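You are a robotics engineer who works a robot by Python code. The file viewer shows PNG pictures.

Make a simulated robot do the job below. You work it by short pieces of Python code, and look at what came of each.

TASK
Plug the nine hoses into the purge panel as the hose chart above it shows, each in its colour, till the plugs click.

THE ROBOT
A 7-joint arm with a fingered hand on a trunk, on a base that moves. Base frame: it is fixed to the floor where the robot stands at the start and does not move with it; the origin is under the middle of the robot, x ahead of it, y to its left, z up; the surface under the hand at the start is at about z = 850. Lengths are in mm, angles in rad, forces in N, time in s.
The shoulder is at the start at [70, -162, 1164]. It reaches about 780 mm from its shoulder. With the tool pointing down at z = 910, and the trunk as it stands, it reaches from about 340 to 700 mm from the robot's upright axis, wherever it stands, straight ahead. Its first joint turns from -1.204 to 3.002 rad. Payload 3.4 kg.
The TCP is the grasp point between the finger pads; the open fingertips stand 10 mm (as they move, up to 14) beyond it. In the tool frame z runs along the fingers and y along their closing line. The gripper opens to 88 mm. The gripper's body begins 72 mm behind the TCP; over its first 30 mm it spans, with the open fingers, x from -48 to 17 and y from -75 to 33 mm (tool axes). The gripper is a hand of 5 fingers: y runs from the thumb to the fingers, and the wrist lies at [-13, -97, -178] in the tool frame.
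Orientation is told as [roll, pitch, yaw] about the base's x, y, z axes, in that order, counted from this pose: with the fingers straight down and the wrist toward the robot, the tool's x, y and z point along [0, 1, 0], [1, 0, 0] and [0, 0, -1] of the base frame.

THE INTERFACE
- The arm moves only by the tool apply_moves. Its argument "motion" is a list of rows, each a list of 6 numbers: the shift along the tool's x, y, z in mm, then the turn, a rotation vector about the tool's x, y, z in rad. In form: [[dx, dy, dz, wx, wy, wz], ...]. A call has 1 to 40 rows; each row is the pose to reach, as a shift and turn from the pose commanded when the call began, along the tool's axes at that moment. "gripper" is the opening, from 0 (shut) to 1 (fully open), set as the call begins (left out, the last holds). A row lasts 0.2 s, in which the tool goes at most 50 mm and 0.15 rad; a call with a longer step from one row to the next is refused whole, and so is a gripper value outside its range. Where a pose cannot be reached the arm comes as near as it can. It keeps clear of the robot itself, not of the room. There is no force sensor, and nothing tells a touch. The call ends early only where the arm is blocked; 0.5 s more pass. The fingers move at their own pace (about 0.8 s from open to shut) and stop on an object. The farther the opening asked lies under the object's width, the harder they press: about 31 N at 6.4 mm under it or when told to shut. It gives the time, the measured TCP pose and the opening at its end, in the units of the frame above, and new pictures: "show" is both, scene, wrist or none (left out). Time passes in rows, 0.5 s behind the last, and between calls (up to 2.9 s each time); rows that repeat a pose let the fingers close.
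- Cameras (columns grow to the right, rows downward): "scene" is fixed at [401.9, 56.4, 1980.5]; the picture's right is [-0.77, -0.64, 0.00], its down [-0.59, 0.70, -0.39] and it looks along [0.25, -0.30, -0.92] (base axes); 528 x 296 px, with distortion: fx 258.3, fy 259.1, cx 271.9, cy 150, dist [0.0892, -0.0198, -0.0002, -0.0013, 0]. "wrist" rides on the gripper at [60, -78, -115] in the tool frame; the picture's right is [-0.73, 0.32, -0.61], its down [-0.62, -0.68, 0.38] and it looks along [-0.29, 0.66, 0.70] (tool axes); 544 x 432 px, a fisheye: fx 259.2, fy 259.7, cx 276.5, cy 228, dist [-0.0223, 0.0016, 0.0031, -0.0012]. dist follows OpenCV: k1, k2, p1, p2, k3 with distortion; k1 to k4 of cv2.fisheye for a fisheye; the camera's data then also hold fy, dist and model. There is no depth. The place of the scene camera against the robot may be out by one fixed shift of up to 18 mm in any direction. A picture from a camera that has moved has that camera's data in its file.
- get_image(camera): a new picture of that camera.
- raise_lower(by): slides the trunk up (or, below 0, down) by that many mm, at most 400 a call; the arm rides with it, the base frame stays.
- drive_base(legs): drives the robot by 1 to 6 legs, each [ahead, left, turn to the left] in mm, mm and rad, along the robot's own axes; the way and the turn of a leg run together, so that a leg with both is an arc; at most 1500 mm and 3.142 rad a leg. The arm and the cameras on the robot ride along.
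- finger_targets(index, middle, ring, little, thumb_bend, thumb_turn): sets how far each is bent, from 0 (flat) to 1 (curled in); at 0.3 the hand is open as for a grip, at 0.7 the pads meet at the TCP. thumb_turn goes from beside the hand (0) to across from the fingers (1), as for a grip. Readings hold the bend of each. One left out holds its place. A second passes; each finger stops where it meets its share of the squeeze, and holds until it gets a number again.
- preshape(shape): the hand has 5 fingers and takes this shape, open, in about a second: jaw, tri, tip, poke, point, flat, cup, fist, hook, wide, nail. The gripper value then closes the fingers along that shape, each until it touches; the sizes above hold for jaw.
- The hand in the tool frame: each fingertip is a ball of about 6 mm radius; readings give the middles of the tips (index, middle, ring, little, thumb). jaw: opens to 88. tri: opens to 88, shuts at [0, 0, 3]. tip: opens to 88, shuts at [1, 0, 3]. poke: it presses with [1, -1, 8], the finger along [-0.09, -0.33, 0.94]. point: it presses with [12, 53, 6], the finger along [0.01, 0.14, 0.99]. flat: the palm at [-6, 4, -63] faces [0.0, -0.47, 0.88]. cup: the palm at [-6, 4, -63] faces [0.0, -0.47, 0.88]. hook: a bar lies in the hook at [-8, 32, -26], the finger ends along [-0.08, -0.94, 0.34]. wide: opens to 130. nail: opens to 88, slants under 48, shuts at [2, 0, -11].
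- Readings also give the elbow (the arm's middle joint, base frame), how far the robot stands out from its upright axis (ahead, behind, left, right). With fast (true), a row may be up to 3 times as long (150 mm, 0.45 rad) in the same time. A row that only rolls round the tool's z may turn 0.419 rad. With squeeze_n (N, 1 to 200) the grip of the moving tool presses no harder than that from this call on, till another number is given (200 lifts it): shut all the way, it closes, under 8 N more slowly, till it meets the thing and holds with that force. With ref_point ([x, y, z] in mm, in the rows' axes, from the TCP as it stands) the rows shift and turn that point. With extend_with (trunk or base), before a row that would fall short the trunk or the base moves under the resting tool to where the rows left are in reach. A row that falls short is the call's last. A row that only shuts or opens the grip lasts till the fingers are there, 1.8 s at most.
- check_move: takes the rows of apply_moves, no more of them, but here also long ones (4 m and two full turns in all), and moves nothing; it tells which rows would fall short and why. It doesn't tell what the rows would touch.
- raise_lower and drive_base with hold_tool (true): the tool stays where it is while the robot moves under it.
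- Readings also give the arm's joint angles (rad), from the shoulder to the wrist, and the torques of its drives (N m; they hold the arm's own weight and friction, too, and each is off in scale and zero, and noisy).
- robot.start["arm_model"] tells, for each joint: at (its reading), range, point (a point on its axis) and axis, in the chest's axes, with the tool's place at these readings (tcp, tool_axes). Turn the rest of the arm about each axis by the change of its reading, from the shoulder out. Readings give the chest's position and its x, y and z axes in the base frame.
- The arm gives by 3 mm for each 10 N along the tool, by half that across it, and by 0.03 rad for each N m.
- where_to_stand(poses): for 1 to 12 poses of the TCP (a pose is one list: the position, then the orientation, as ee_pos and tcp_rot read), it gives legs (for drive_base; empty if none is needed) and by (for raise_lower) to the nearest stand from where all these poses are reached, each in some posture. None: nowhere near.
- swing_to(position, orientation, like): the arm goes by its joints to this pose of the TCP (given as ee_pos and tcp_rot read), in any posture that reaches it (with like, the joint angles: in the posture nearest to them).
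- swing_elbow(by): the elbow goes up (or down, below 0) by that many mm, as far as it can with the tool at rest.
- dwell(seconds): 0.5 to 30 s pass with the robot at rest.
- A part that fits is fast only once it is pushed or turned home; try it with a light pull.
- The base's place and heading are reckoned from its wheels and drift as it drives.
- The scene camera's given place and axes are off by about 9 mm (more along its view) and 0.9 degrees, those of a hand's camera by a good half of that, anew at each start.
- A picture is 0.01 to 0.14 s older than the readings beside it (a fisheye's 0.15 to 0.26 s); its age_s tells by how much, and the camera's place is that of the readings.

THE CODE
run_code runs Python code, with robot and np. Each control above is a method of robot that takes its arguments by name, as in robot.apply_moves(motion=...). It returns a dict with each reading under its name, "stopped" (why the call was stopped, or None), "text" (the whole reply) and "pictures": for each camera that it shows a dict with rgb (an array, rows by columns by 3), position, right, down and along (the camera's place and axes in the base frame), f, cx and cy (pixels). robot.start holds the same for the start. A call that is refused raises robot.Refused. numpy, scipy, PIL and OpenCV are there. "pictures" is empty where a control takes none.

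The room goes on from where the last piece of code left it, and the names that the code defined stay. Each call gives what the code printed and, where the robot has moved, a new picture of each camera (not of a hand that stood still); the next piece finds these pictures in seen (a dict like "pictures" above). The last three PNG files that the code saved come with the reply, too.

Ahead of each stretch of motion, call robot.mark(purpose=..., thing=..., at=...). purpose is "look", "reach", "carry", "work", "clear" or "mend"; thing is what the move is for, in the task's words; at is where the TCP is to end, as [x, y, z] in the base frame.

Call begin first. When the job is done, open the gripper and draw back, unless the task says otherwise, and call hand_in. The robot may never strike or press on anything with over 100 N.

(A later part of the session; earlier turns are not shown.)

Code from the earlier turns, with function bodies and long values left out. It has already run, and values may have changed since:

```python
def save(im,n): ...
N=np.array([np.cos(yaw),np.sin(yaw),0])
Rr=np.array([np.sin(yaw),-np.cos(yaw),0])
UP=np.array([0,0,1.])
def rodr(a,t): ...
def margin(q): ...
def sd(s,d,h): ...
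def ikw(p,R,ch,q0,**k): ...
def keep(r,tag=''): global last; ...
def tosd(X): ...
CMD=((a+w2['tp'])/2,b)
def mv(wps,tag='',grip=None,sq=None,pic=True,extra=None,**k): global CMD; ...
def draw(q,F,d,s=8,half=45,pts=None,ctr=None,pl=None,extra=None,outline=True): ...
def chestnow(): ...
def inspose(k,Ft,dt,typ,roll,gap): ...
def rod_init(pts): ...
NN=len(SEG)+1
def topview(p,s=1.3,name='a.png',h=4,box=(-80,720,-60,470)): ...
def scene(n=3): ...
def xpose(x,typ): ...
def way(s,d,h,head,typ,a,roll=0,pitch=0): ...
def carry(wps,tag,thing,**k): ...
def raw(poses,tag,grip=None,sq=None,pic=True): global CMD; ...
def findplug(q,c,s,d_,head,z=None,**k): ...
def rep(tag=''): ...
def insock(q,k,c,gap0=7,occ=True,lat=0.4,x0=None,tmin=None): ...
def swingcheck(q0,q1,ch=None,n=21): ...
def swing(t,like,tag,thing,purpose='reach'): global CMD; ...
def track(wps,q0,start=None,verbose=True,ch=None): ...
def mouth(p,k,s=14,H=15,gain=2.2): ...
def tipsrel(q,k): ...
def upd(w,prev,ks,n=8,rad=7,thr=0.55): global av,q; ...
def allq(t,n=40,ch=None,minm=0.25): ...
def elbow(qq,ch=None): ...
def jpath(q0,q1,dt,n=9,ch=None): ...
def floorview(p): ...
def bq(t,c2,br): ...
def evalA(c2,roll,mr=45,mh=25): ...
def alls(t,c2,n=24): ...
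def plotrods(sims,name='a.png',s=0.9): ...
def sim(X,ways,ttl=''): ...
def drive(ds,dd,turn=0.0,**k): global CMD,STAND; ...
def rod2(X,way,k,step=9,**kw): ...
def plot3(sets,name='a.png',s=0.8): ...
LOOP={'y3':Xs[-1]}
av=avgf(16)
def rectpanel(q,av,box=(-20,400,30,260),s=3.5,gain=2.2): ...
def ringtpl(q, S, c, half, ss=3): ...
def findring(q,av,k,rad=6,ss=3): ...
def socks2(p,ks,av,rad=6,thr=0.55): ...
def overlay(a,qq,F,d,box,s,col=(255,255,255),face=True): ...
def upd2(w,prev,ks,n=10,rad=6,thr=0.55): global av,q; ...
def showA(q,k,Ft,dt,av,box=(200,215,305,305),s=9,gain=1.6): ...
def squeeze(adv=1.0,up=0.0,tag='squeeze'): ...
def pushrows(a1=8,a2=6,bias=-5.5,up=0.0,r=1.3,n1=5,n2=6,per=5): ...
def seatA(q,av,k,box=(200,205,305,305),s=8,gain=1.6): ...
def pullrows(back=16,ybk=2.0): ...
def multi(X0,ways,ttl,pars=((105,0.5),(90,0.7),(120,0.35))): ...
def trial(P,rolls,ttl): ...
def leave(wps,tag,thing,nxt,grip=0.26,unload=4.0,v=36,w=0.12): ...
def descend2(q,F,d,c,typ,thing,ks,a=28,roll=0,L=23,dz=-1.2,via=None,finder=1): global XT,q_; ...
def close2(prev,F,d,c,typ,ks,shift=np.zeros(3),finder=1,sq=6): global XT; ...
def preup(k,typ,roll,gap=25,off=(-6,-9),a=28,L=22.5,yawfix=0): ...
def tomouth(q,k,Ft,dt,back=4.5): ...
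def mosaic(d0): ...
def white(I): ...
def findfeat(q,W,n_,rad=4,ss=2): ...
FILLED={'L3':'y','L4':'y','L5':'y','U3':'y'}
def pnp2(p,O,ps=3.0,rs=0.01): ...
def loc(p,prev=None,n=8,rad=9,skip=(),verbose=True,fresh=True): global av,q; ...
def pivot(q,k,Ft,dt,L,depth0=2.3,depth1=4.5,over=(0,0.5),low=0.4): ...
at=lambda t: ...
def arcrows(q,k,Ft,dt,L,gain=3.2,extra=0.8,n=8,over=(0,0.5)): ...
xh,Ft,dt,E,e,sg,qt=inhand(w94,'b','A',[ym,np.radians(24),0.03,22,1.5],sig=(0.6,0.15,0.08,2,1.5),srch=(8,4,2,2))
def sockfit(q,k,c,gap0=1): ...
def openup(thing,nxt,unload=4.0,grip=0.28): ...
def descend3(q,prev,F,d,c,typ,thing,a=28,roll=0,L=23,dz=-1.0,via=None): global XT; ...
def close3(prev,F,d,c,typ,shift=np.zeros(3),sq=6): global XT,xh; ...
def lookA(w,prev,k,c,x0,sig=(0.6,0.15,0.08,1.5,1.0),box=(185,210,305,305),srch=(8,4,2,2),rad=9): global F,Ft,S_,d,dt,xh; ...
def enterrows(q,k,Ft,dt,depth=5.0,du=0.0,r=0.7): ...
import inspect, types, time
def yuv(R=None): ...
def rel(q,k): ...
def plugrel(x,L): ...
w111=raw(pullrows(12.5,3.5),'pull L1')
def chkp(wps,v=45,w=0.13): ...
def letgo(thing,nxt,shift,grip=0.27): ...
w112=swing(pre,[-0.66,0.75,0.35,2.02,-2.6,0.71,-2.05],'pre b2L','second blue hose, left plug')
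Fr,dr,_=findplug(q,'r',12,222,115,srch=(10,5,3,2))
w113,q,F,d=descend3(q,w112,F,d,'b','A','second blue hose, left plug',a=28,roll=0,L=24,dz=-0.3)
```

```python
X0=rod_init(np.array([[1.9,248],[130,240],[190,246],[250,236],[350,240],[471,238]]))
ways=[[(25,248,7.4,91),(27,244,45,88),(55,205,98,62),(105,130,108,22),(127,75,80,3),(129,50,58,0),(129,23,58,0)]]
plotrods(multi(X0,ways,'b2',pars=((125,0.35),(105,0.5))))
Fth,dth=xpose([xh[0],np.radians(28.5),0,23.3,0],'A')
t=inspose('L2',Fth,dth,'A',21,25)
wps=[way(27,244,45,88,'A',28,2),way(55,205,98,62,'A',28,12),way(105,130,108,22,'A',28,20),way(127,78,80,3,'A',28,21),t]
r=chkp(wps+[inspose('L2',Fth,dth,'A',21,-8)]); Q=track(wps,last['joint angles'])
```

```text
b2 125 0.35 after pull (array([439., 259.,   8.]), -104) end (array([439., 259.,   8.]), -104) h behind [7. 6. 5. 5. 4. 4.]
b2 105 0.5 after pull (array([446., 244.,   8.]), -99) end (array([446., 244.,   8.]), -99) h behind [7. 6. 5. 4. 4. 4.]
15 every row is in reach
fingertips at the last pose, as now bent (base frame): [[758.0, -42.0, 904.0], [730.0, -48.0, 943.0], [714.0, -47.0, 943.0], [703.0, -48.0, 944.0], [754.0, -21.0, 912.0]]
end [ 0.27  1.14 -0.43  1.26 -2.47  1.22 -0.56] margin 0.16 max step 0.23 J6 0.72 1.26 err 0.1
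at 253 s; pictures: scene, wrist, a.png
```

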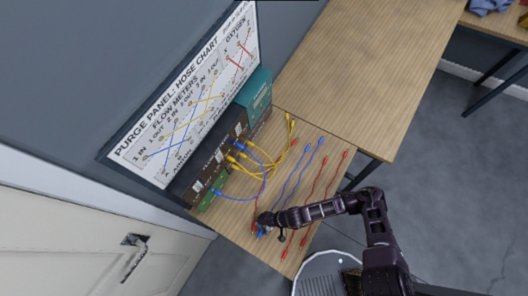

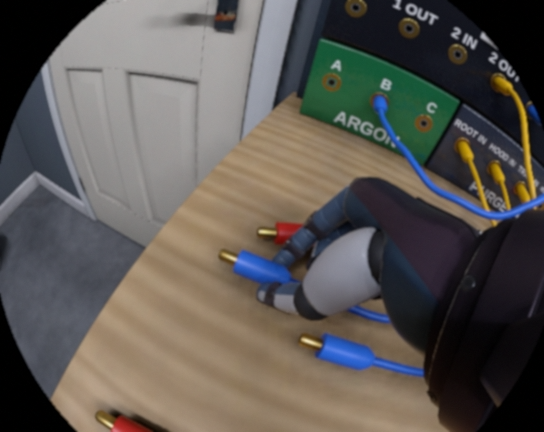

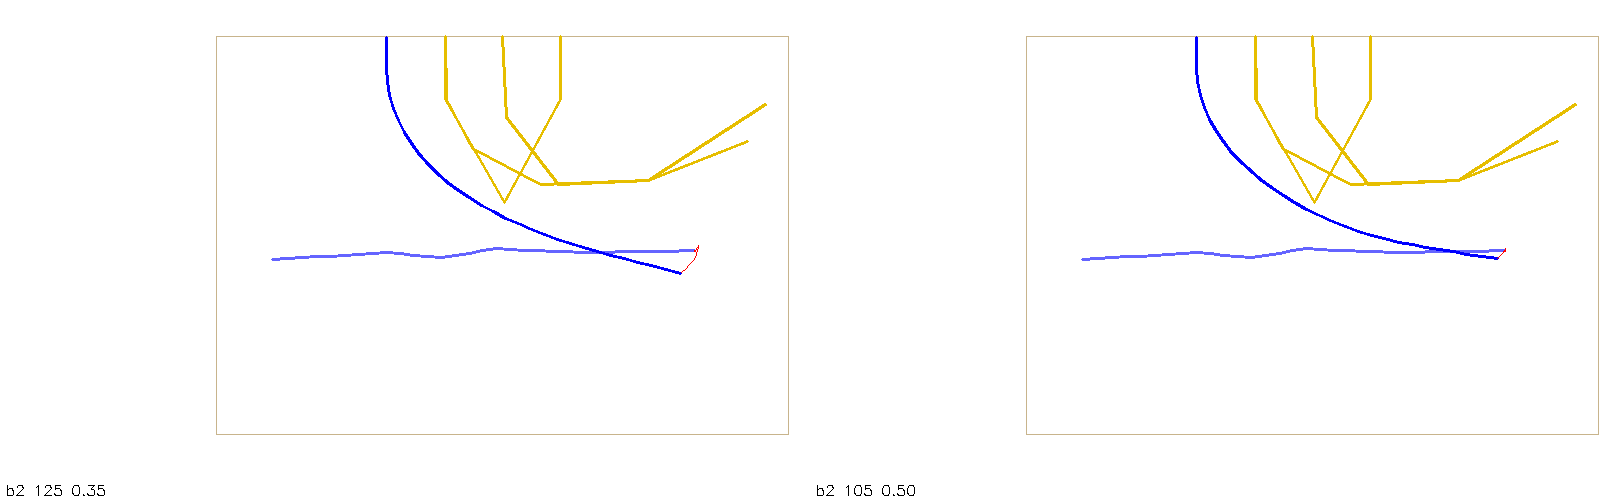

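```python
OFF2=Rr*2.2+N*2.2+UP*0.2
t=inspose('L2',Fth,dth,'A',21,23); t=(t[0]-OFF2,t[1])
w115=carry(wps[:-1]+[t],'pre L2','second blue hose to socket C',v=32,w=0.11,sq=11,grip=0)
FREE=last
lookA(w115,w111,'L2','b',xh); rel(q,'L2')
```

```text
pre L2 rows 18 stopped None err [-0.1  1.3 -0.5] [ 0.   1.4 -0.5] [-0.001  0.    -0.   ] gap 10.2 q [0.241, 1.108, -0.36, 1.281, -2.506, 1.262, -0.574] t 256.9
loc 7 t2IN tB tC tRI tHI tON U2! med 0.3 sg [0.13 0.11 0.13] err [ 0.7 -2.6 -0.2]
[0.3, 11.1, 3.9] [1.7, -11.1, 1.9]
inhand y -0.2 tilt 28.2 yaw -0.9 len 23.9 drop -0.1 rb 7.70 70 0.06 [0.4 2.6 1.7 0.1 0.6]
L2 tip (right,out,up) [-0.9  8.  -0.4] face [-0.8 22.  -0.5] dir deg right,up [-0.3  0.3]
(y,out,u) index [10.9 45.6 -2. ] thumb [-11.3  45.1   0.4] mid [-0.2 45.4 -0.8] centre [-0.2 45.9 -0.9]
at 257 s; pictures: scene, wrist, a.png
```

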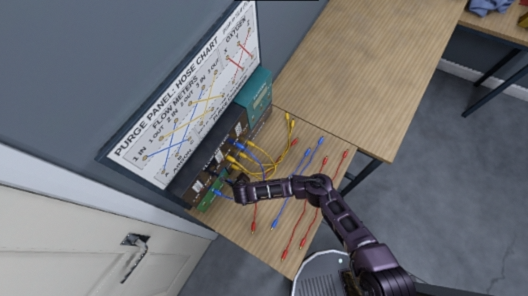

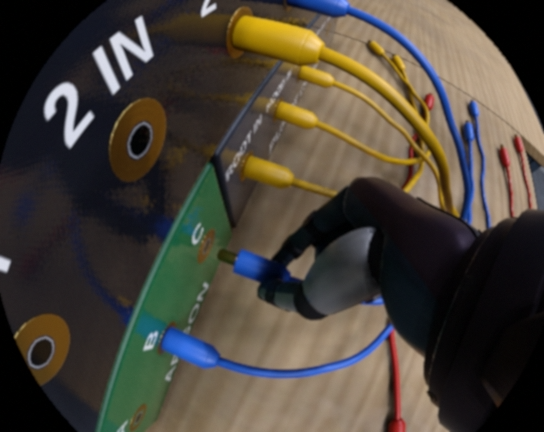

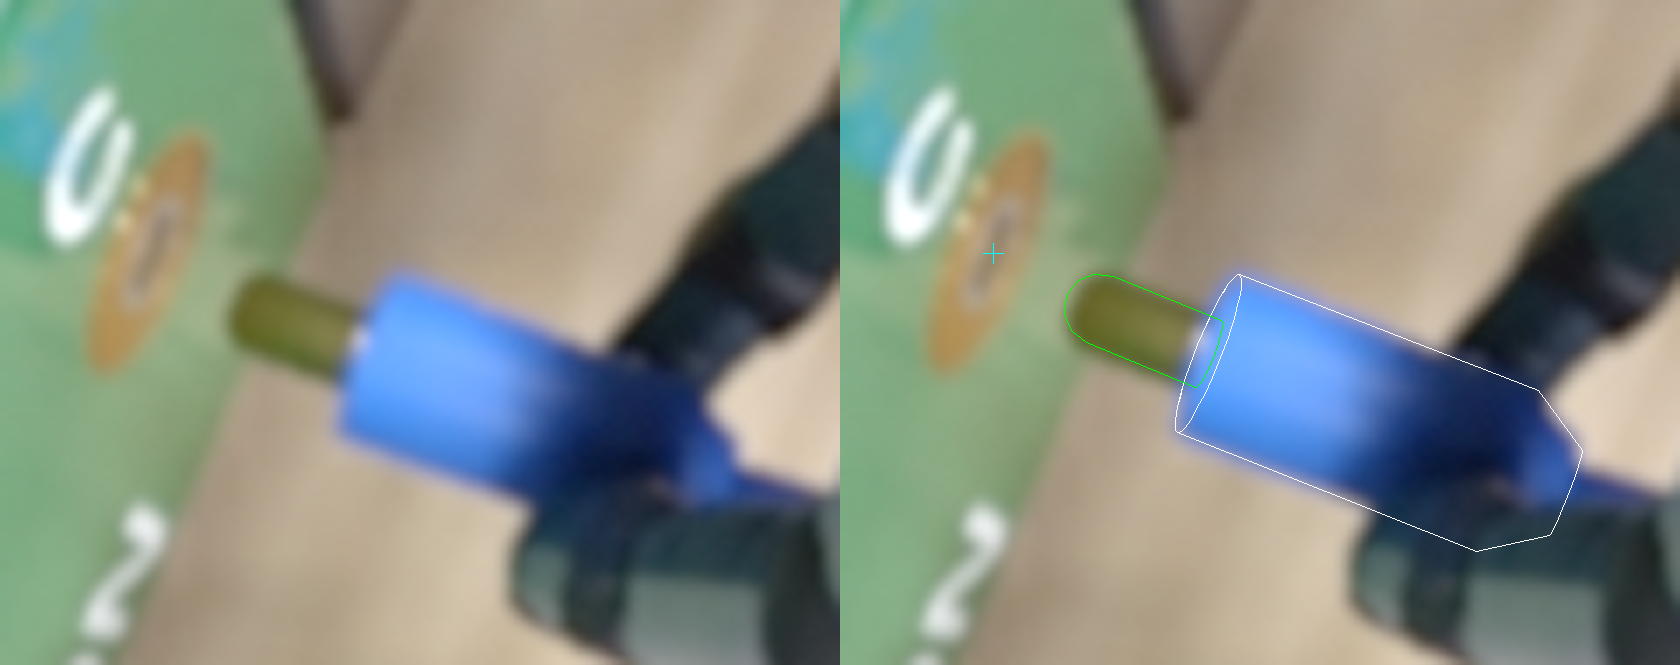

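```python
robot.mark(purpose='work',thing='blue plug into socket C',at=[float(v) for v in CMD[0]+N*26])
w116=raw(enterrows(q,'L2',Ft,dt,depth=6.0),'enter L2'); rep()
FILLED['L2']='b'
q=loc(w116,w115); rel(q,'L2'); x,im=insock(q,'L2','b',8); seatA(q,av,'L2'); plugrel(x,24)
```

```text
enter L2 rows 6 stopped None err s,d,h [0.2 0.6 0.4] [ 0.3 -0.8 -0.8] gap 10.3 t 258.7
     idx [1.1, 9.7, 2.3] thumb [-0.5, -12.3, 3.1] F push,right,up [3.9 0.8 1.4]
loc 5 tB tC tRI tON U2 med 0.1 sg [0.13 0.15 0.28] err [ 2.2 -1.7 -0.6]
(y,out,u) index [11.7 32.2  0.7] thumb [-10.3  33.1  -0.7] mid [ 0.7 32.7  0. ] centre [ 2.  32.5  0. ]
L2 gap 9.9 deg right,up [-2.   2.3] lat [0.3 0.  7.7] 68 0.08
plug axis at len 24 y,out,u [ 1.9 33.9 -0.7]
at 259 s; pictures: scene, wrist, a.png
```

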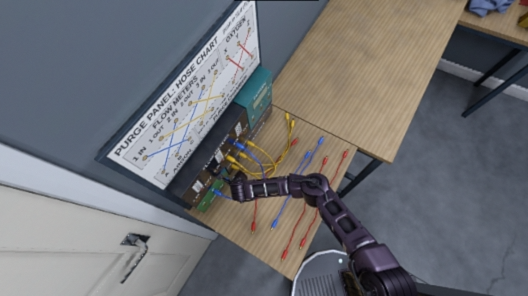

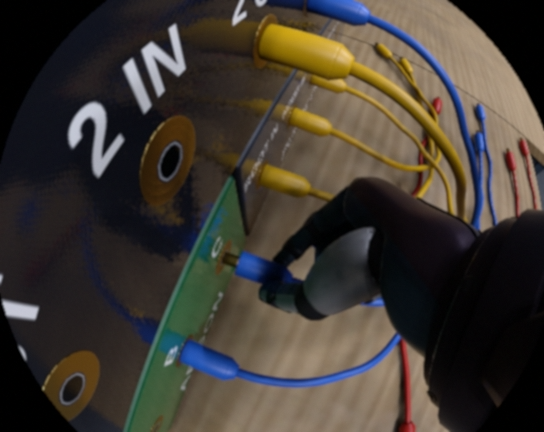

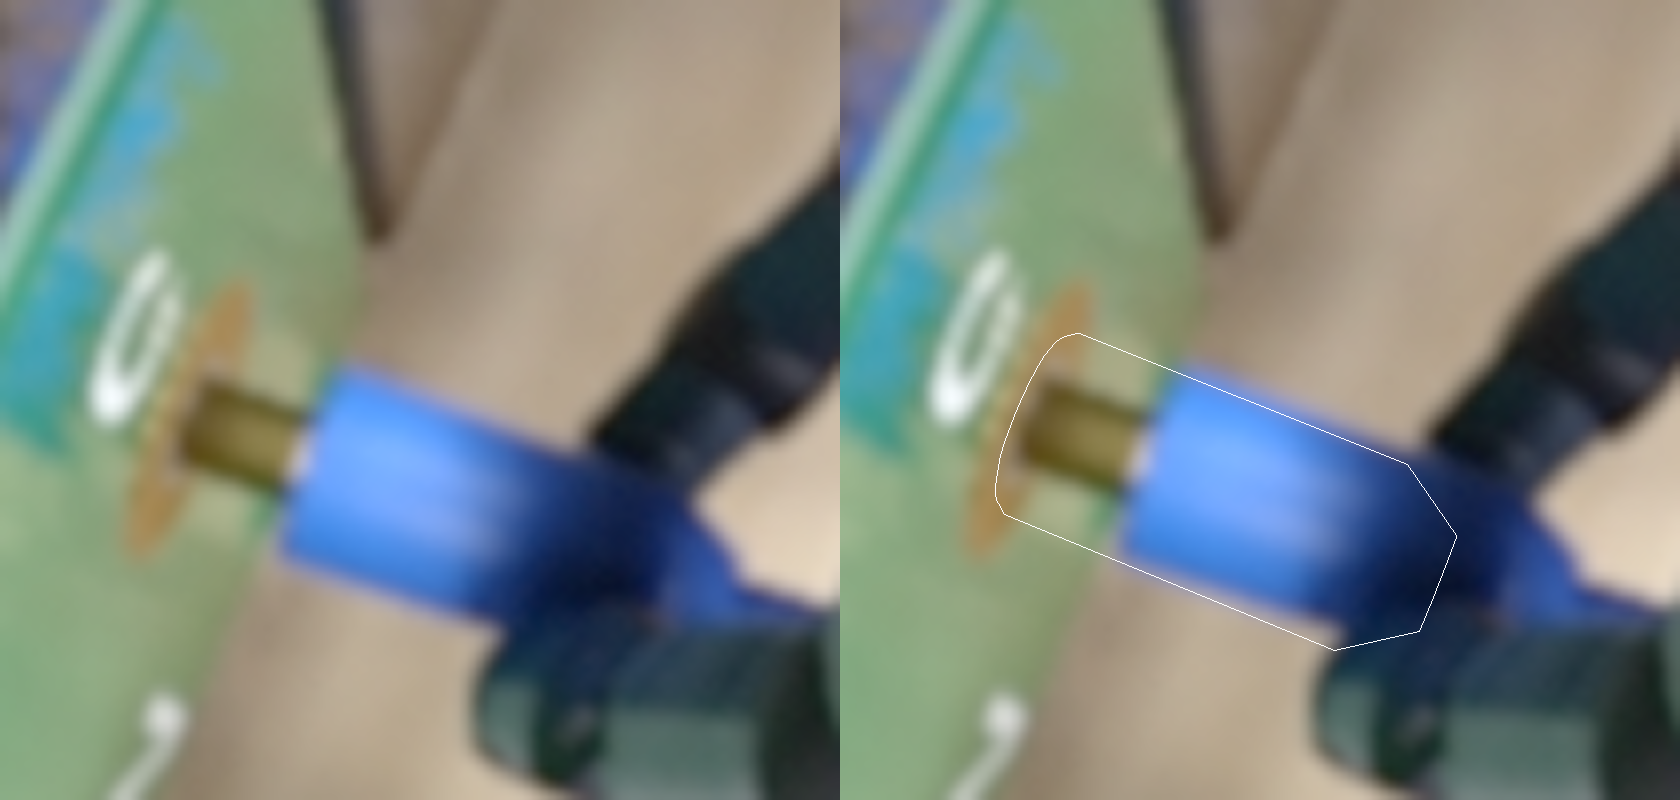

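```python
def sweep(adv,bias,up=0.0,r=1.2,n=11,per=5,pa=0.75,pb=1.0):
    c0,R=CMD[0].copy(),CMD[1].copy(); yv,uv=yuv(); out=[]
    for i in range(n):
        u=min(1,(i+1)/(n-1)); a=np.pi+2*np.pi*i/per; rr=r*min(1,i/2) if i<n-1 else 0
        out.append((c0+N*adv*u**pa+yv*(bias*u**pb+rr*np.cos(a))+uv*(up*u+rr*np.sin(a)),R))
    return out
def held(): ft=last['fingertips']; return ft[0][1]-ft[4][1]>13
def press(k,y0,gap,du=0.3,tot=-8.5,load=7.5):
    yv,uv=yuv(); c0,R0=CMD[0].copy(),CMD[1].copy(); a1=max(gap-5.5,1.0); b1=-1.6-y0
    raw([(c0+(N*a1+yv*b1+uv*du)*u,R0) for u in (0.3,0.6,0.85,1.0)],'firm',grip=0,sq=17,pic=False); rep()
    if not held(): return None
    c0=CMD[0].copy(); raw([(c0+(N*1.5-yv*2.2)*u,R0) for u in (0.35,0.7,1.0)],'squeeze',grip=0,sq=200,pic=False); rep()
    if not held(): return None
    w=raw(sweep(gap-a1-1.5+load,tot+3.8),'push '+k); rep(); return w
w117=press('L2',2.0,9.9)
q=loc(w117,w116); rel(q,'L2'); x,im=insock(q,'L2','b',2); seatA(q,av,'L2'); plugrel(x,23)
```

```text
firm rows 4 stopped None err s,d,h [0.1 1.3 0.6] None gap 8.4 t 259.9
     idx [1.1, 9.7, 2.3] thumb [0.6, -11.3, 2.1] F push,right,up [10.1  2.7  2.3]
squeeze rows 3 stopped None err s,d,h [ 0.4  2.1 -0.5] None gap 7.9 t 261.0
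     idx [0.0, 12.0, 4.1] thumb [0.4, -8.0, 2.4] F push,right,up [10.4  3.5  2.2]
push L2 rows 11 stopped None err s,d,h [ 0.7  4.6 -1.4] [ 2.7  5.8 -1.3] gap 8.9 t 263.5
     idx [0.3, 13.5, 4.6] thumb [-1.0, -6.4, 0.7] F push,right,up [17.1  6.7  1.8]
loc 2 tB U2 med 0.02 sg [0.37 0.65 1.02] err [ 5.5  2.6 -1. ]
(y,out,u) index [ 8.2 18.8 -0.6] thumb [-11.7  21.6   2.2] mid [-1.8 20.2  0.8] centre [-5.3 19.4  1.1]
L2 gap -0.4 deg right,up [-0.2  3.9] lat [0.2 0.1 7.7] 62 0.06
plug axis at len 23 y,out,u [ 0.8 22.6 -1.2]
at 263 s; pictures: scene, wrist, a.png
```

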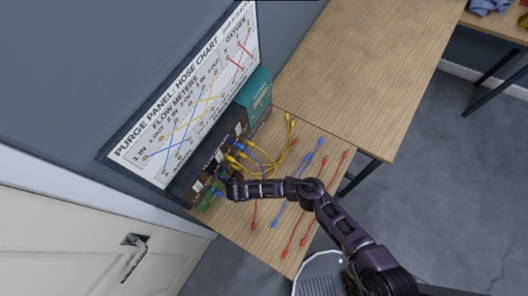

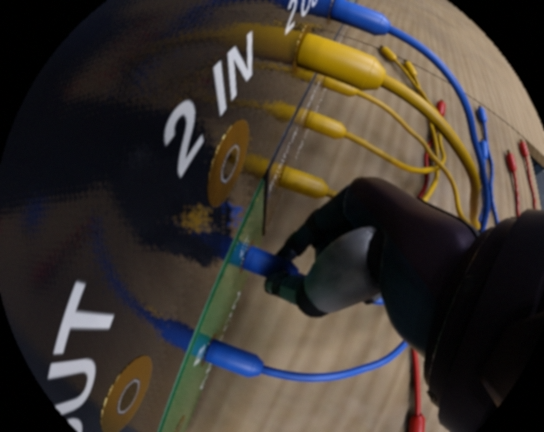

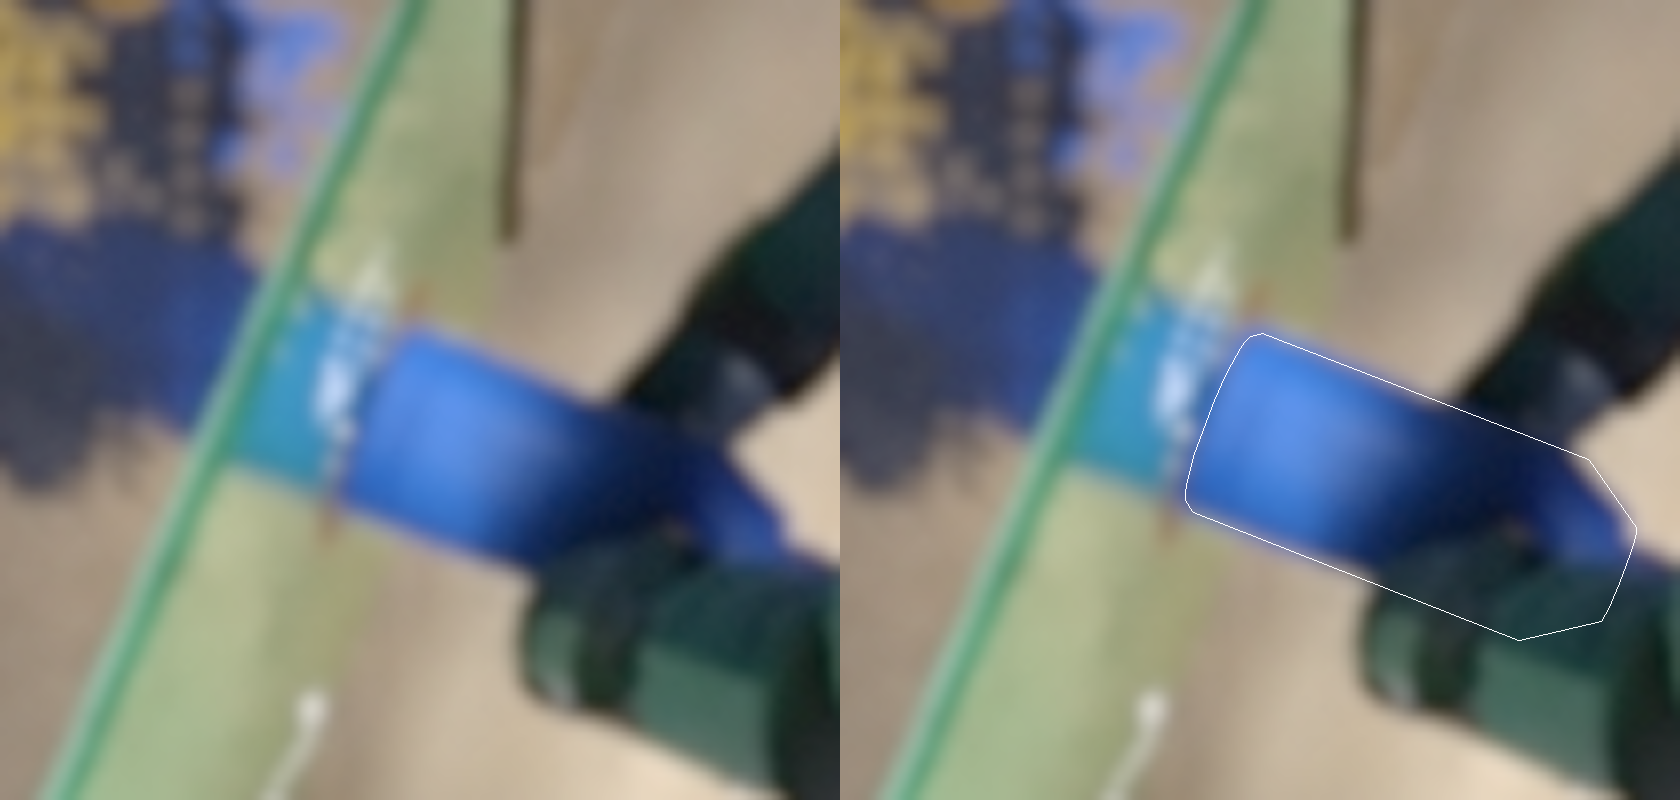

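```python
robot.mark(purpose='work',thing='blue plug in socket C',at=[float(v) for v in CMD[0]-N*13])
w118=raw(pullrows(12.5,3.0),'pull L2'); rep()
q=loc(w118,w116); rel(q,'L2'); x,im=insock(q,'L2','b',0); seatA(q,av,'L2')
save(topview(scene(),1.6),'b.png')
```

```text
pull L2 rows 3 stopped None err s,d,h [-1.4 -3.9 -0.3] [-1.6 -3.  -1.8] gap 9.8 t 264.5
     idx [-0.1, 13.4, 3.2] thumb [2.6, -6.8, 0.7] F push,right,up [-4.3  1.3  1.2]
loc 4 t2IN tB U1 U2! med 0.18 sg [0.16 0.3  0.13] err [ 1.2 -5.6 -0.1]
(y,out,u) index [ 6.8 24.  -0.2] thumb [-13.4  22.8   3.3] mid [-3.3 23.4  1.5] centre [-6.6 23.6  0.4]
L2 gap 0.2 deg right,up [2.7 2.4] lat [0.1 0.1 7.9] 63 0.08
at 265 s; pictures: scene, wrist, a.png, b.png
```

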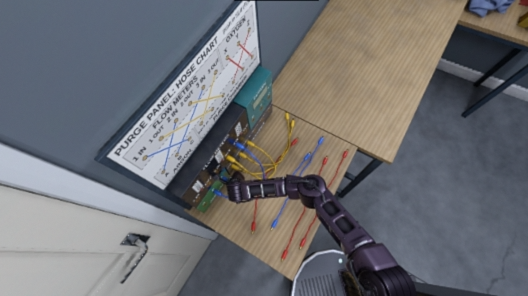

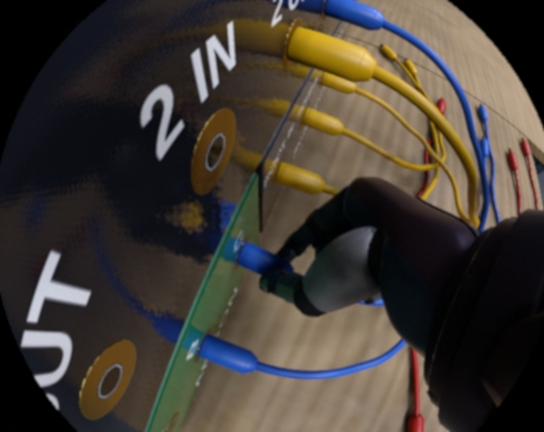

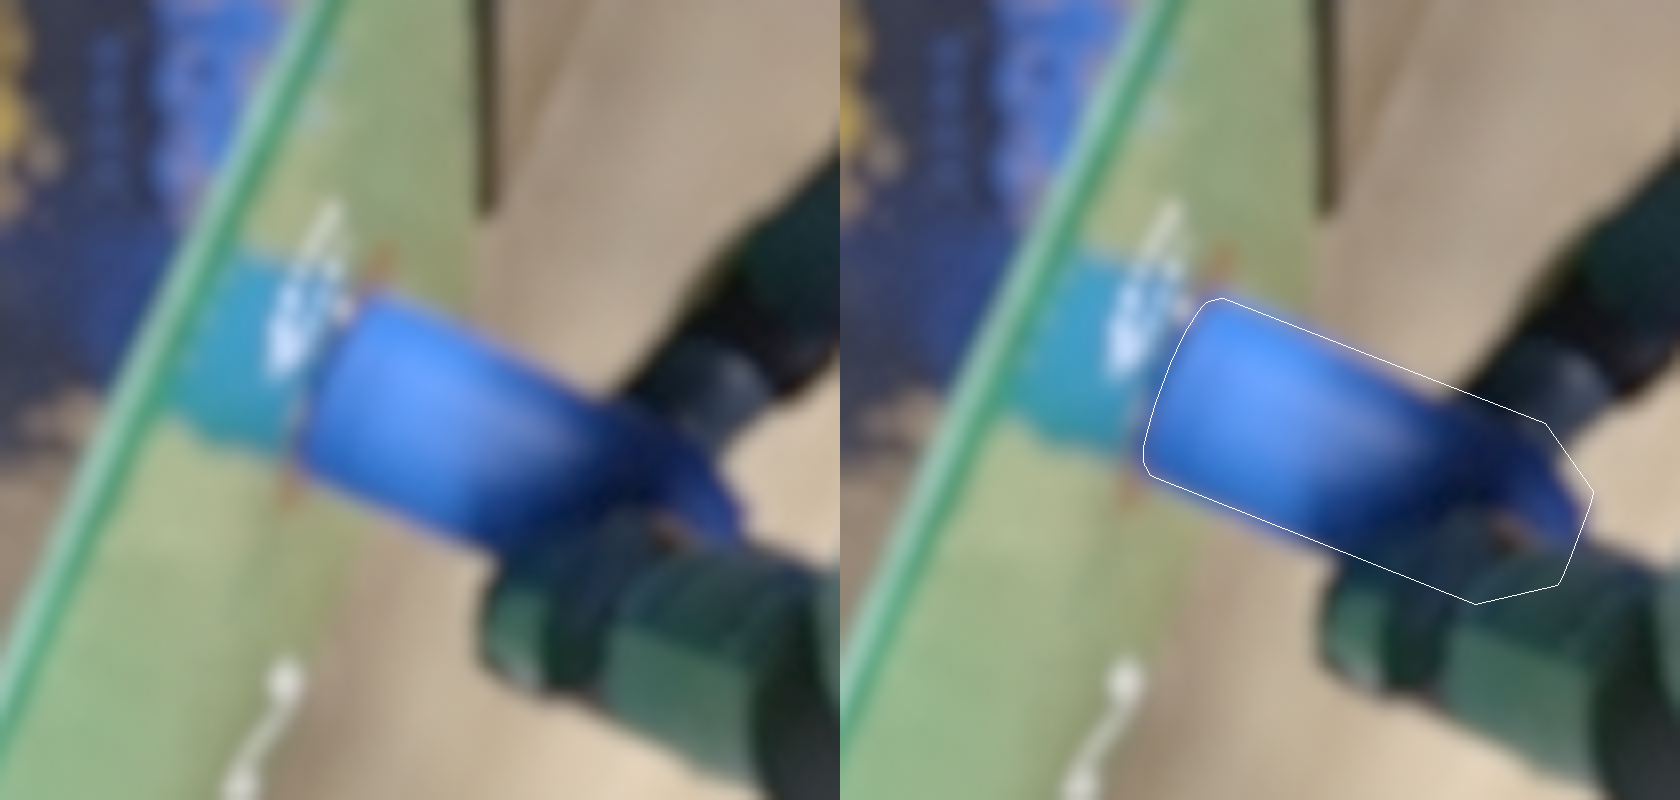

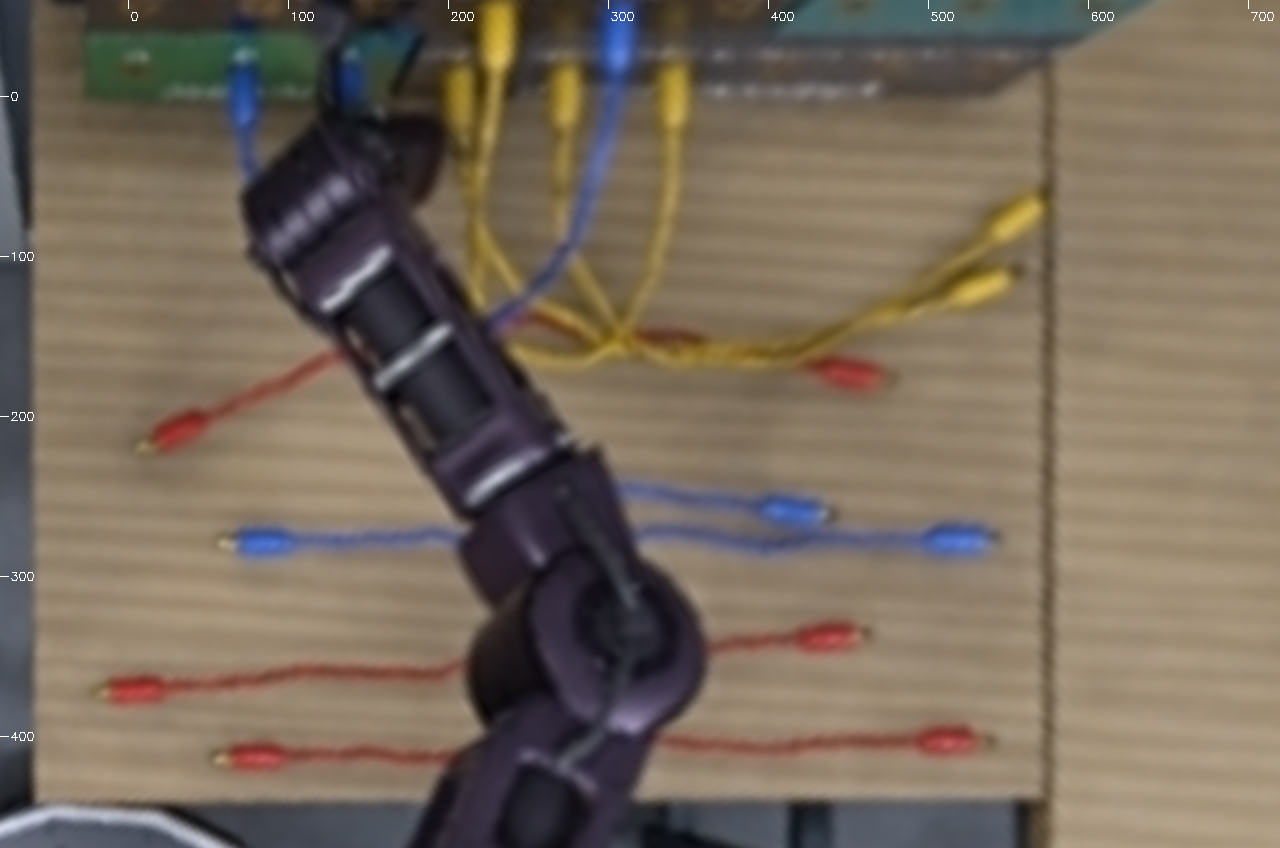

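```python
t0=time.time()
def standch(s,d,z,dth=0.0):
    P=sd(s,d,0); return np.array([P[0],P[1],z]),rodr(UP,0.896+dth)
def bestm(t,c2,n=10):
    L_=allq(t,n=n,ch=c2,minm=0.0)
    if not L_: return -1,None
    m=[min(margin(a),abs(a[5])+0.2) for a in L_]; i=int(np.argmax(m)); return m[i],L_[i]
picks={'b2R':(410,258,-100),'b3R':(295,275,-100),'r2R':(432,338,-88),'r3R':(505,403,-90),'r1R':(445,172,-100)}
for st in ((-24,752,1287),(-24,752,1420),(96,707,1287),(96,707,1420),(200,750,1420)):
    c2=standch(*st); print(st)
    for k,pk in picks.items():
        m,qq=bestm(way(pk[0],pk[1],8,pk[2],'A',28,0),c2,8); print('   ',k,round(m,2),None if qq is None else qq.round(2))
    if time.time()-t0>45: break
print(time.time()-t0)
```

```text
(-24, 752, 1287)
    b2R -1 None
    b3R 0.08 [ 1.07  0.59  2.29  0.89  0.87  1.33 -0.27]
    r2R 0.3 [ 0.57  1.44 -1.95  1.   -1.15  1.11  0.25]
    r3R 0.49 [ 0.32  1.43 -2.08  0.91 -0.78  0.89 -0.02]
    r1R -1 None
(-24, 752, 1420)
    b2R -1 None
    b3R -1 None
    r2R -1 None
    r3R -1 None
    r1R -1 None
(96, 707, 1287)
    b2R 0.17 [ 1.11  0.51  2.27  1.11  0.93  1.24 -0.37]
    b3R 0.22 [ 1.25  0.22  2.28  1.37  0.96  1.2  -0.28]
    r2R 0.37 [ 0.97  0.27  2.15  1.58 -1.79 -1.04  2.23]
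    r3R 0.38 [ 2.58  1.53  2.19  1.6  -1.38  0.85  0.73]
    r1R -1 None
(96, 707, 1420)
    b2R -1 None
    b3R 0.13 [ 0.72  0.75 -2.15  0.53 -0.79  1.28  0.59]
    r2R 0.41 [ 0.52  1.04 -2.04  0.92  2.03 -0.96 -2.59]
    r3R 0.55 [ 0.11  1.12 -1.66  0.95 -1.22  0.86  0.5 ]
    r1R -1 None
(200, 750, 1420)
    b2R -1 None
    b3R -1 None
    r2R 0.3 [ 0.74  0.89 -2.12  0.88 -1.09  1.12  0.67]
    r3R 0.44 [ 0.49  1.07 -1.91  1.09 -1.26  0.98  0.75]
    r1R -1 None
7.990657329559326
at 265 s; pictures: none, as the robot has not moved
```

```python
yv,uv=yuv(); sh=N*3.5+yv*4.5; c0,R0=CMD[0]+sh,CMD[1].copy()
ret=[(c0+uv*26-N*14,R0),way(124,85,120,12,'A',29,19)]
Q=track(ret,last['joint angles'])
pre=way(88,280,48,91,'A',28,0); pk=way(90,280,8,91,'A',28,0)
for seed in ([-0.85,0.65,0.45,2.02,-2.5,0.55,-2.25],[-0.79,0.55,0.52,2.02,-2.35,0.62,-2.4]):
    q1,e,er=ikw(pre[0],pre[1],chestnow(),seed,wreg=0.03,wlim=0.003); print(q1.round(2),round(e,2),elbow(q1)); swingcheck(Q[-1],q1)
    Q2=track([pk],q1,start=pre)
    t=inspose('L0',Fth,dth,'A',21,23)
    wps=[way(86,277,45,88,'A',28,2),way(45,228,92,62,'A',28,12),way(5,140,95,22,'A',28,21),way(-1,80,70,3,'A',28,22),t,inspose('L0',Fth,dth,'A',22,-8)]
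    Q3=track(wps,Q2[-1],start=pk)
X0=rod_init(np.array([[65.8,280],[190,274],[270,282],[340,272],[400,280],[535,277]]))
ways=[[(90,280,7.4,91),(86,277,45,88),(45,228,92,62),(5,140,95,22),(-1,80,70,3),(0,50,58,0),(0,23,58,0)]]
plotrods(multi(X0,ways,'b3',pars=((125,0.35),(140,0.3))))
```

```text
end [ 0.23  1.52 -0.67  1.65 -2.27  1.09 -0.42] margin 0.2 max step 0.14 J6 1.09 1.21 err 0.0
[-0.96  0.7   0.54  2.04 -2.39  0.52 -2.25] 0.01 [320. 584. 287.]
tcp path [[125, 87, 122], [40, 140, 69], [-7, 196, 42], [-13, 238, 33], [21, 264, 36], [90, 280, 50]] min d 76 min h 13
end [-0.86  0.65  0.45  1.91 -2.36  0.46 -2.39] margin 0.24 max step 0.07 J6 0.46 0.5 err 0.0
end [ 0.87  0.93 -1.06  1.01 -2.4   1.25 -0.42] margin 0.0 max step 0.22 J6 0.63 1.41 err 0.0
[-0.88  0.6   0.59  2.04 -2.31  0.62 -2.44] 0.01 [305. 602. 262.]
tcp path [[125, 87, 122], [32, 143, 70], [-19, 199, 45], [-26, 240, 38], [12, 263, 40], [90, 280, 50]] min d 76 min h 17
end [-0.81  0.56  0.5   1.91 -2.29  0.55 -2.55] margin 0.31 max step 0.07 J6 0.55 0.6 err 0.0
end [ 0.87  0.93 -1.06  1.01 -2.4   1.25 -0.42] margin 0.0 max step 0.22 J6 0.71 1.41 err 0.0
b3 125 0.35 after pull (array([280., 310.,   8.]), -118) end (array([280., 310.,   8.]), -118) h behind [7. 6. 5. 5. 4. 3.]
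b3 140 0.3 after pull (array([253., 340.,   8.]), -125) end (array([253., 340.,   8.]), -125) h behind [7. 6. 5. 4. 4. 3.]
at 265 s; pictures: a.png
```

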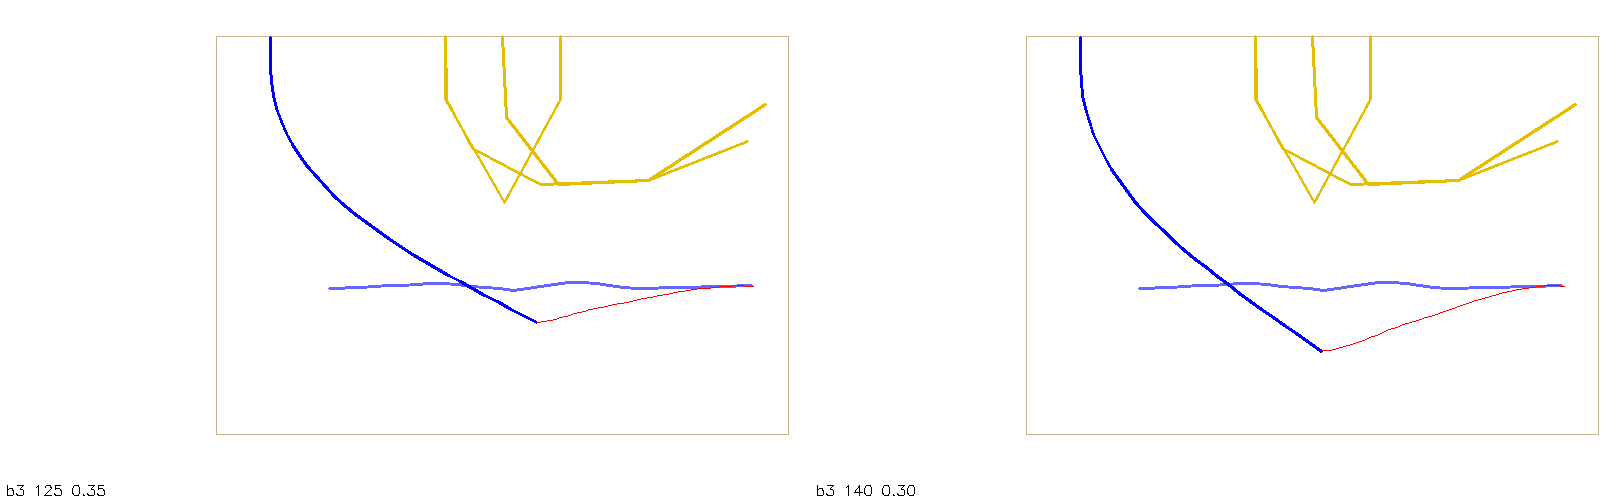

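```python
ret=[(c0+uv*26-N*14,R0),way(124,90,122,12,'A',29,19),way(120,175,135,38,'A',28,14)]
Q=track(ret,last['joint angles'])
pre=way(86,280,55,91,'A',28,0)
for seed in ([-0.85,0.65,0.45,2.02,-2.5,0.55,-2.25],):
    q1,e,er=ikw(pre[0],pre[1],chestnow(),seed,wreg=0.03,wlim=0.003); print(q1.round(2),round(e,2),elbow(q1)); swingcheck(Q[-1],q1)
    swingcheck([-0.1,1.45,-0.4,2.0,-2.6,1.0,-0.65],q1)
```

```text
end [ 0.16  1.86 -0.98  2.06 -2.59  0.75 -0.24] margin 0.2 max step 0.19 J6 0.75 1.22 err 0.0
[-0.97  0.7   0.56  2.07 -2.39  0.55 -2.25] 0.01 [321. 585. 288.]
tcp path [[121, 176, 137], [19, 221, 89], [-43, 263, 68], [-56, 283, 62], [-13, 281, 58], [88, 280, 57]] min d 146 min h 43
tcp path [[6, 161, 113], [-26, 204, 84], [-34, 236, 68], [-19, 257, 59], [22, 270, 55], [88, 280, 57]] min d 125 min h 45
at 265 s; pictures: none, as the robot has not moved
```

```python
letgo('blue plug in socket C',ret[-1][0],sh)
mv(ret,'retreat',pic=False,v=32)
print(swingcheck(last['joint angles'],q1))
w119=swing(pre,q1,'pre b3L','third blue hose, left plug')
FREE=last
q=loc(w119,w112,rad=12)
F,d,E=findplug(q,'b',65.8,280.3,91.3,srch=(8,5,3,2))
save(draw(q,F,d,s=5,half=70,pts=E[:,:2]),'a.png')
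```

```text
open rows 2 stopped None err s,d,h [-0.9  0.6  0.1] None gap 25.5 t 266.2
retreat rows 9 stopped None err [-0.6  1.   0.1] None [-0.     0.007  0.   ] gap 25.5 q [-0.019, 1.904, -0.857, 2.065, -2.615, 0.712, -0.147] t 268.5
tcp path [[119, 179, 138], [24, 226, 86], [-33, 266, 65], [-45, 284, 60], [-6, 283, 58], [86, 282, 58]] min d 149 min h 42
None
pre b3L None [ 0.8 -0.7 -0.7] 0.007 [-0.96, 0.703, 0.555, 2.059, -2.381, 0.553, -2.257] [2.0, -7.3, 1287.9] 271.9
loc 23 t1IN t1OUT t2IN t2OUT t3IN t3OUT tA tB tC tRI tHI tRO tHO tARG tON tm0r tm1l tm1r tm2l tm2r U0 U1 U2 med 0.18 sg [0.61 0.48 1.1 ] err [ 0.2  2.2 -2.1]
plug face [ 67.  280.5   7.4] head 90.9 rb 7.53 42 0.04 [0.16 0.14 0.02]
at 272 s; pictures: scene, wrist, a.png
```

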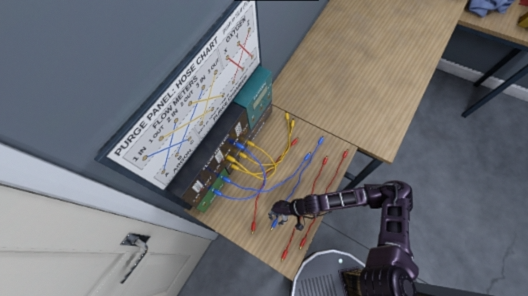

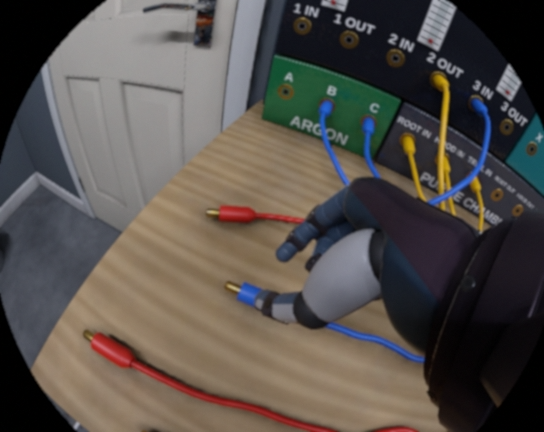

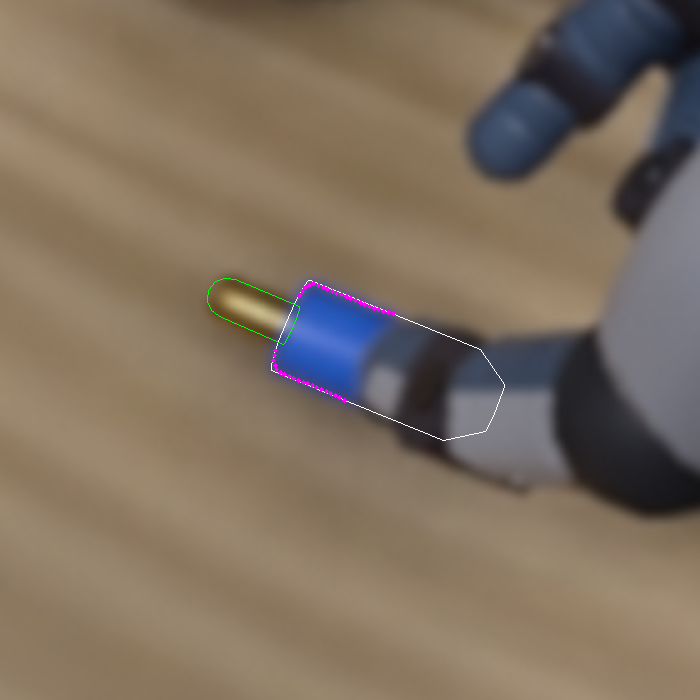

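```python
w120,q,F,d=descend3(q,w119,F,d,'b','A','third blue hose, left plug',a=28,roll=0,L=24.5,dz=-1.0); rep()
```

```text
down rows 5 stopped None err [-0.6  0.8  0.3] [ 0.3 -0.9 -1.4] [-0.001 -0.     0.006] gap 25.5 q [-0.859, 0.66, 0.445, 1.906, -2.36, 0.466, -2.386] t 273.3
loc 15 t2IN t2OUT tA tB tC tRI tHI tRO tHO tARG tON tCHA tm1l tm1r U2 med 0.13 sg [0.64 0.72 1.64] err [-0.8  2.4 -1.2]
plug [ 66.9 280.6   7.4] 90.8 7.57 110 0.03 pinch [ 90.5 280.3   7.2] [0.1, 18.1, 4.2] [-0.4, -19.5, 1.7]
in tool y 0.0 tilt 27.9 yaw 0.2 len 23.6 drop -0.2
     idx [0.1, 18.1, 4.2] thumb [-0.4, -19.5, 1.7] F push,right,up [5.8 3.5 4.7]
at 273 s; pictures: scene, wrist, a.png
```

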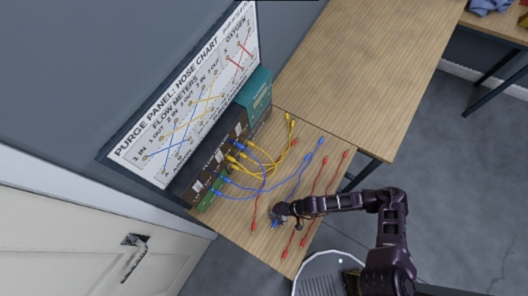

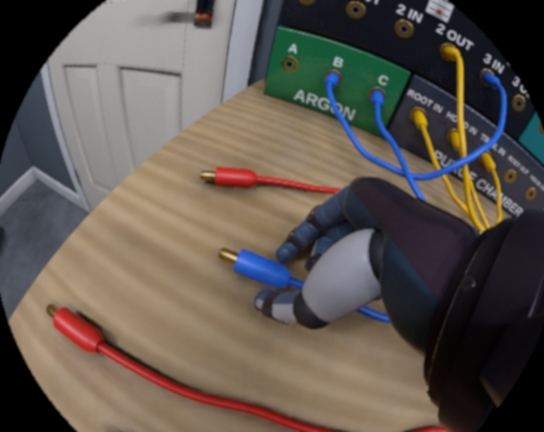

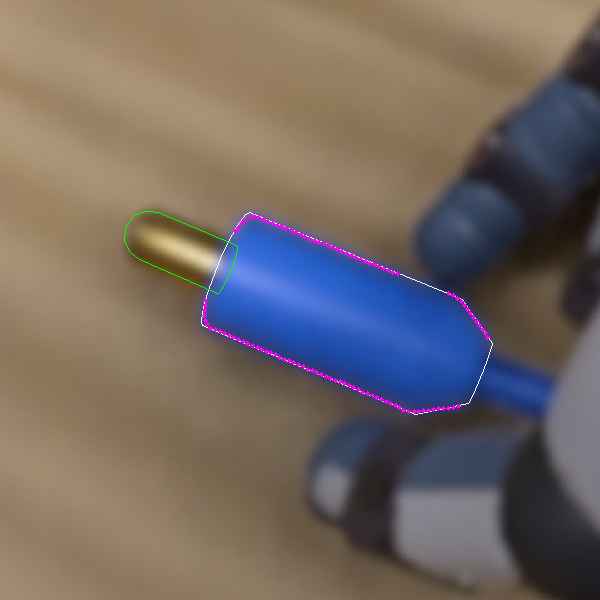

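```python
w121=close3(w120,F,d,'b','A',sq=6); rep()
Fth,dth=xpose([xh[0],np.radians(28.3),0,xh[3],0],'A')
t=inspose('L0',Fth,dth,'A',23,23); t=(t[0]-Rr*2.0-N*2.3,t[1])
wps=[way(86,277,45,88,'A',28,2),way(45,228,92,62,'A',28,14),way(5,140,95,22,'A',28,25),way(-1,80,70,3,'A',28,25),t]
r=chkp(wps+[inspose('L0',Fth,dth,'A',23,-8)]); Q=track(wps,last['joint angles'])
```

```text
close rows 2 stopped None err s,d,h [-1.   0.2  0.3] [ 0.9 -0.5 -1.4] gap 11.3 t 274.7
loc 15 t2IN t2OUT tA tB tC tRI tHI tRO tHO tARG tON tCHA tm1l tm1r U2 med 0.12 sg [0.63 0.72 1.63] err [-0.9  2.1 -1.4]
pinch [ 90.4 280.    7.1] [1.2, 10.2, 3.5] [0.1, -14.1, 3.1]
in tool y -0.3 tilt 27.9 yaw 0.1 len 23.5 drop -0.3
inhand y -1.8 tilt 28.8 yaw -0.4 len 23.4 drop -1.1 rb 7.58 75 0.04 [0.4 1.5 1.  0.1 0.6]
     idx [1.2, 10.2, 3.5] thumb [0.1, -14.1, 3.1] F push,right,up [3.7 2.4 3.5]
15 every row is in reach
fingertips at the last pose, as now bent (base frame): [[736.0, 85.0, 903.0], [707.0, 77.0, 943.0], [692.0, 76.0, 944.0], [681.0, 77.0, 943.0], [731.0, 107.0, 912.0]]
end [ 0.68  0.97 -0.85  1.22 -2.49  1.34 -0.37] margin 0.01 max step 0.21 J6 0.63 1.4 err 0.0
at 275 s; pictures: scene, wrist, a.png
```

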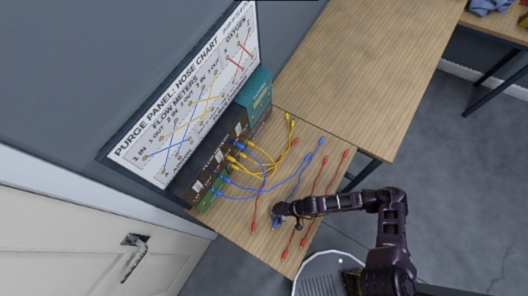

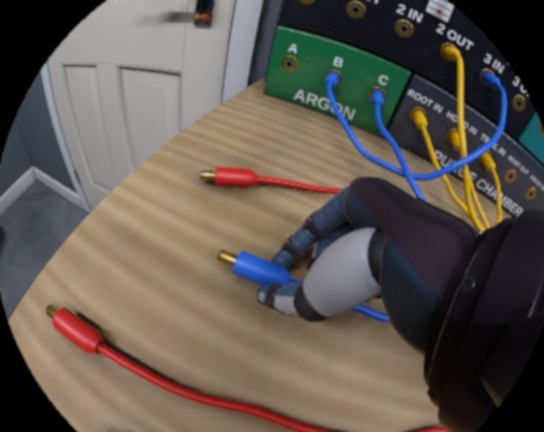

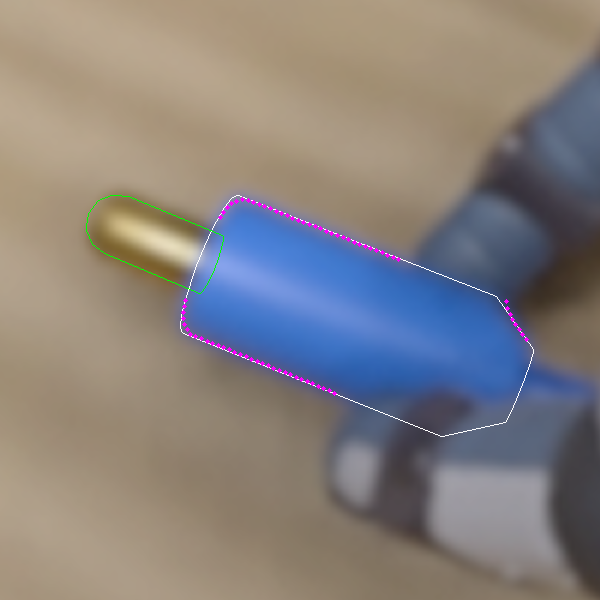

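```python
Fth,dth=xpose([-0.6,np.radians(28.3),0,23.8,0],'A')
t=inspose('L0',Fth,dth,'A',23,23); t=(t[0]-Rr*1.6-N*2.5,t[1])
w122=carry(wps[:-1]+[t],'pre L0','third blue hose to socket A',v=32,w=0.11,sq=11,grip=0)
FREE=last
lookA(w122,w111,'L0','b',xh); rel(q,'L0')
```

```text
pre L0 rows 18 stopped None err [-0.1  0.3  0.7] [-0.5 -1.  -1.2] [-0.002 -0.001 -0.003] gap 7.9 q [0.66, 0.97, -0.812, 1.26, -2.501, 1.374, -0.361] t 279.5
loc 10 t1IN tA tB tC tRI tTI tARG U0 U1 L0! med 0.17 sg [0.12 0.14 0.12] err [ 1.  -3.7  0.3]
[1.1, 10.4, 3.9] [2.7, -13.1, 3.2]
inhand y -1.5 tilt 21.2 yaw 4.0 len 24.6 drop 0.2 rb 7.69 74 0.09 [0.4 2.5 1.6 0.1 0.7]
L0 tip (right,out,up) [3.2 7.4 3.8] face [ 1.5 21.2  2.6] dir deg right,up [6.9 4.9]
(y,out,u) index [10.4 44.6 -0.6] thumb [-13.1  43.4   0.7] mid [-1.4 44.   0.1] centre [-0.  45.6  0.1]
at 280 s; pictures: scene, wrist, a.png
```

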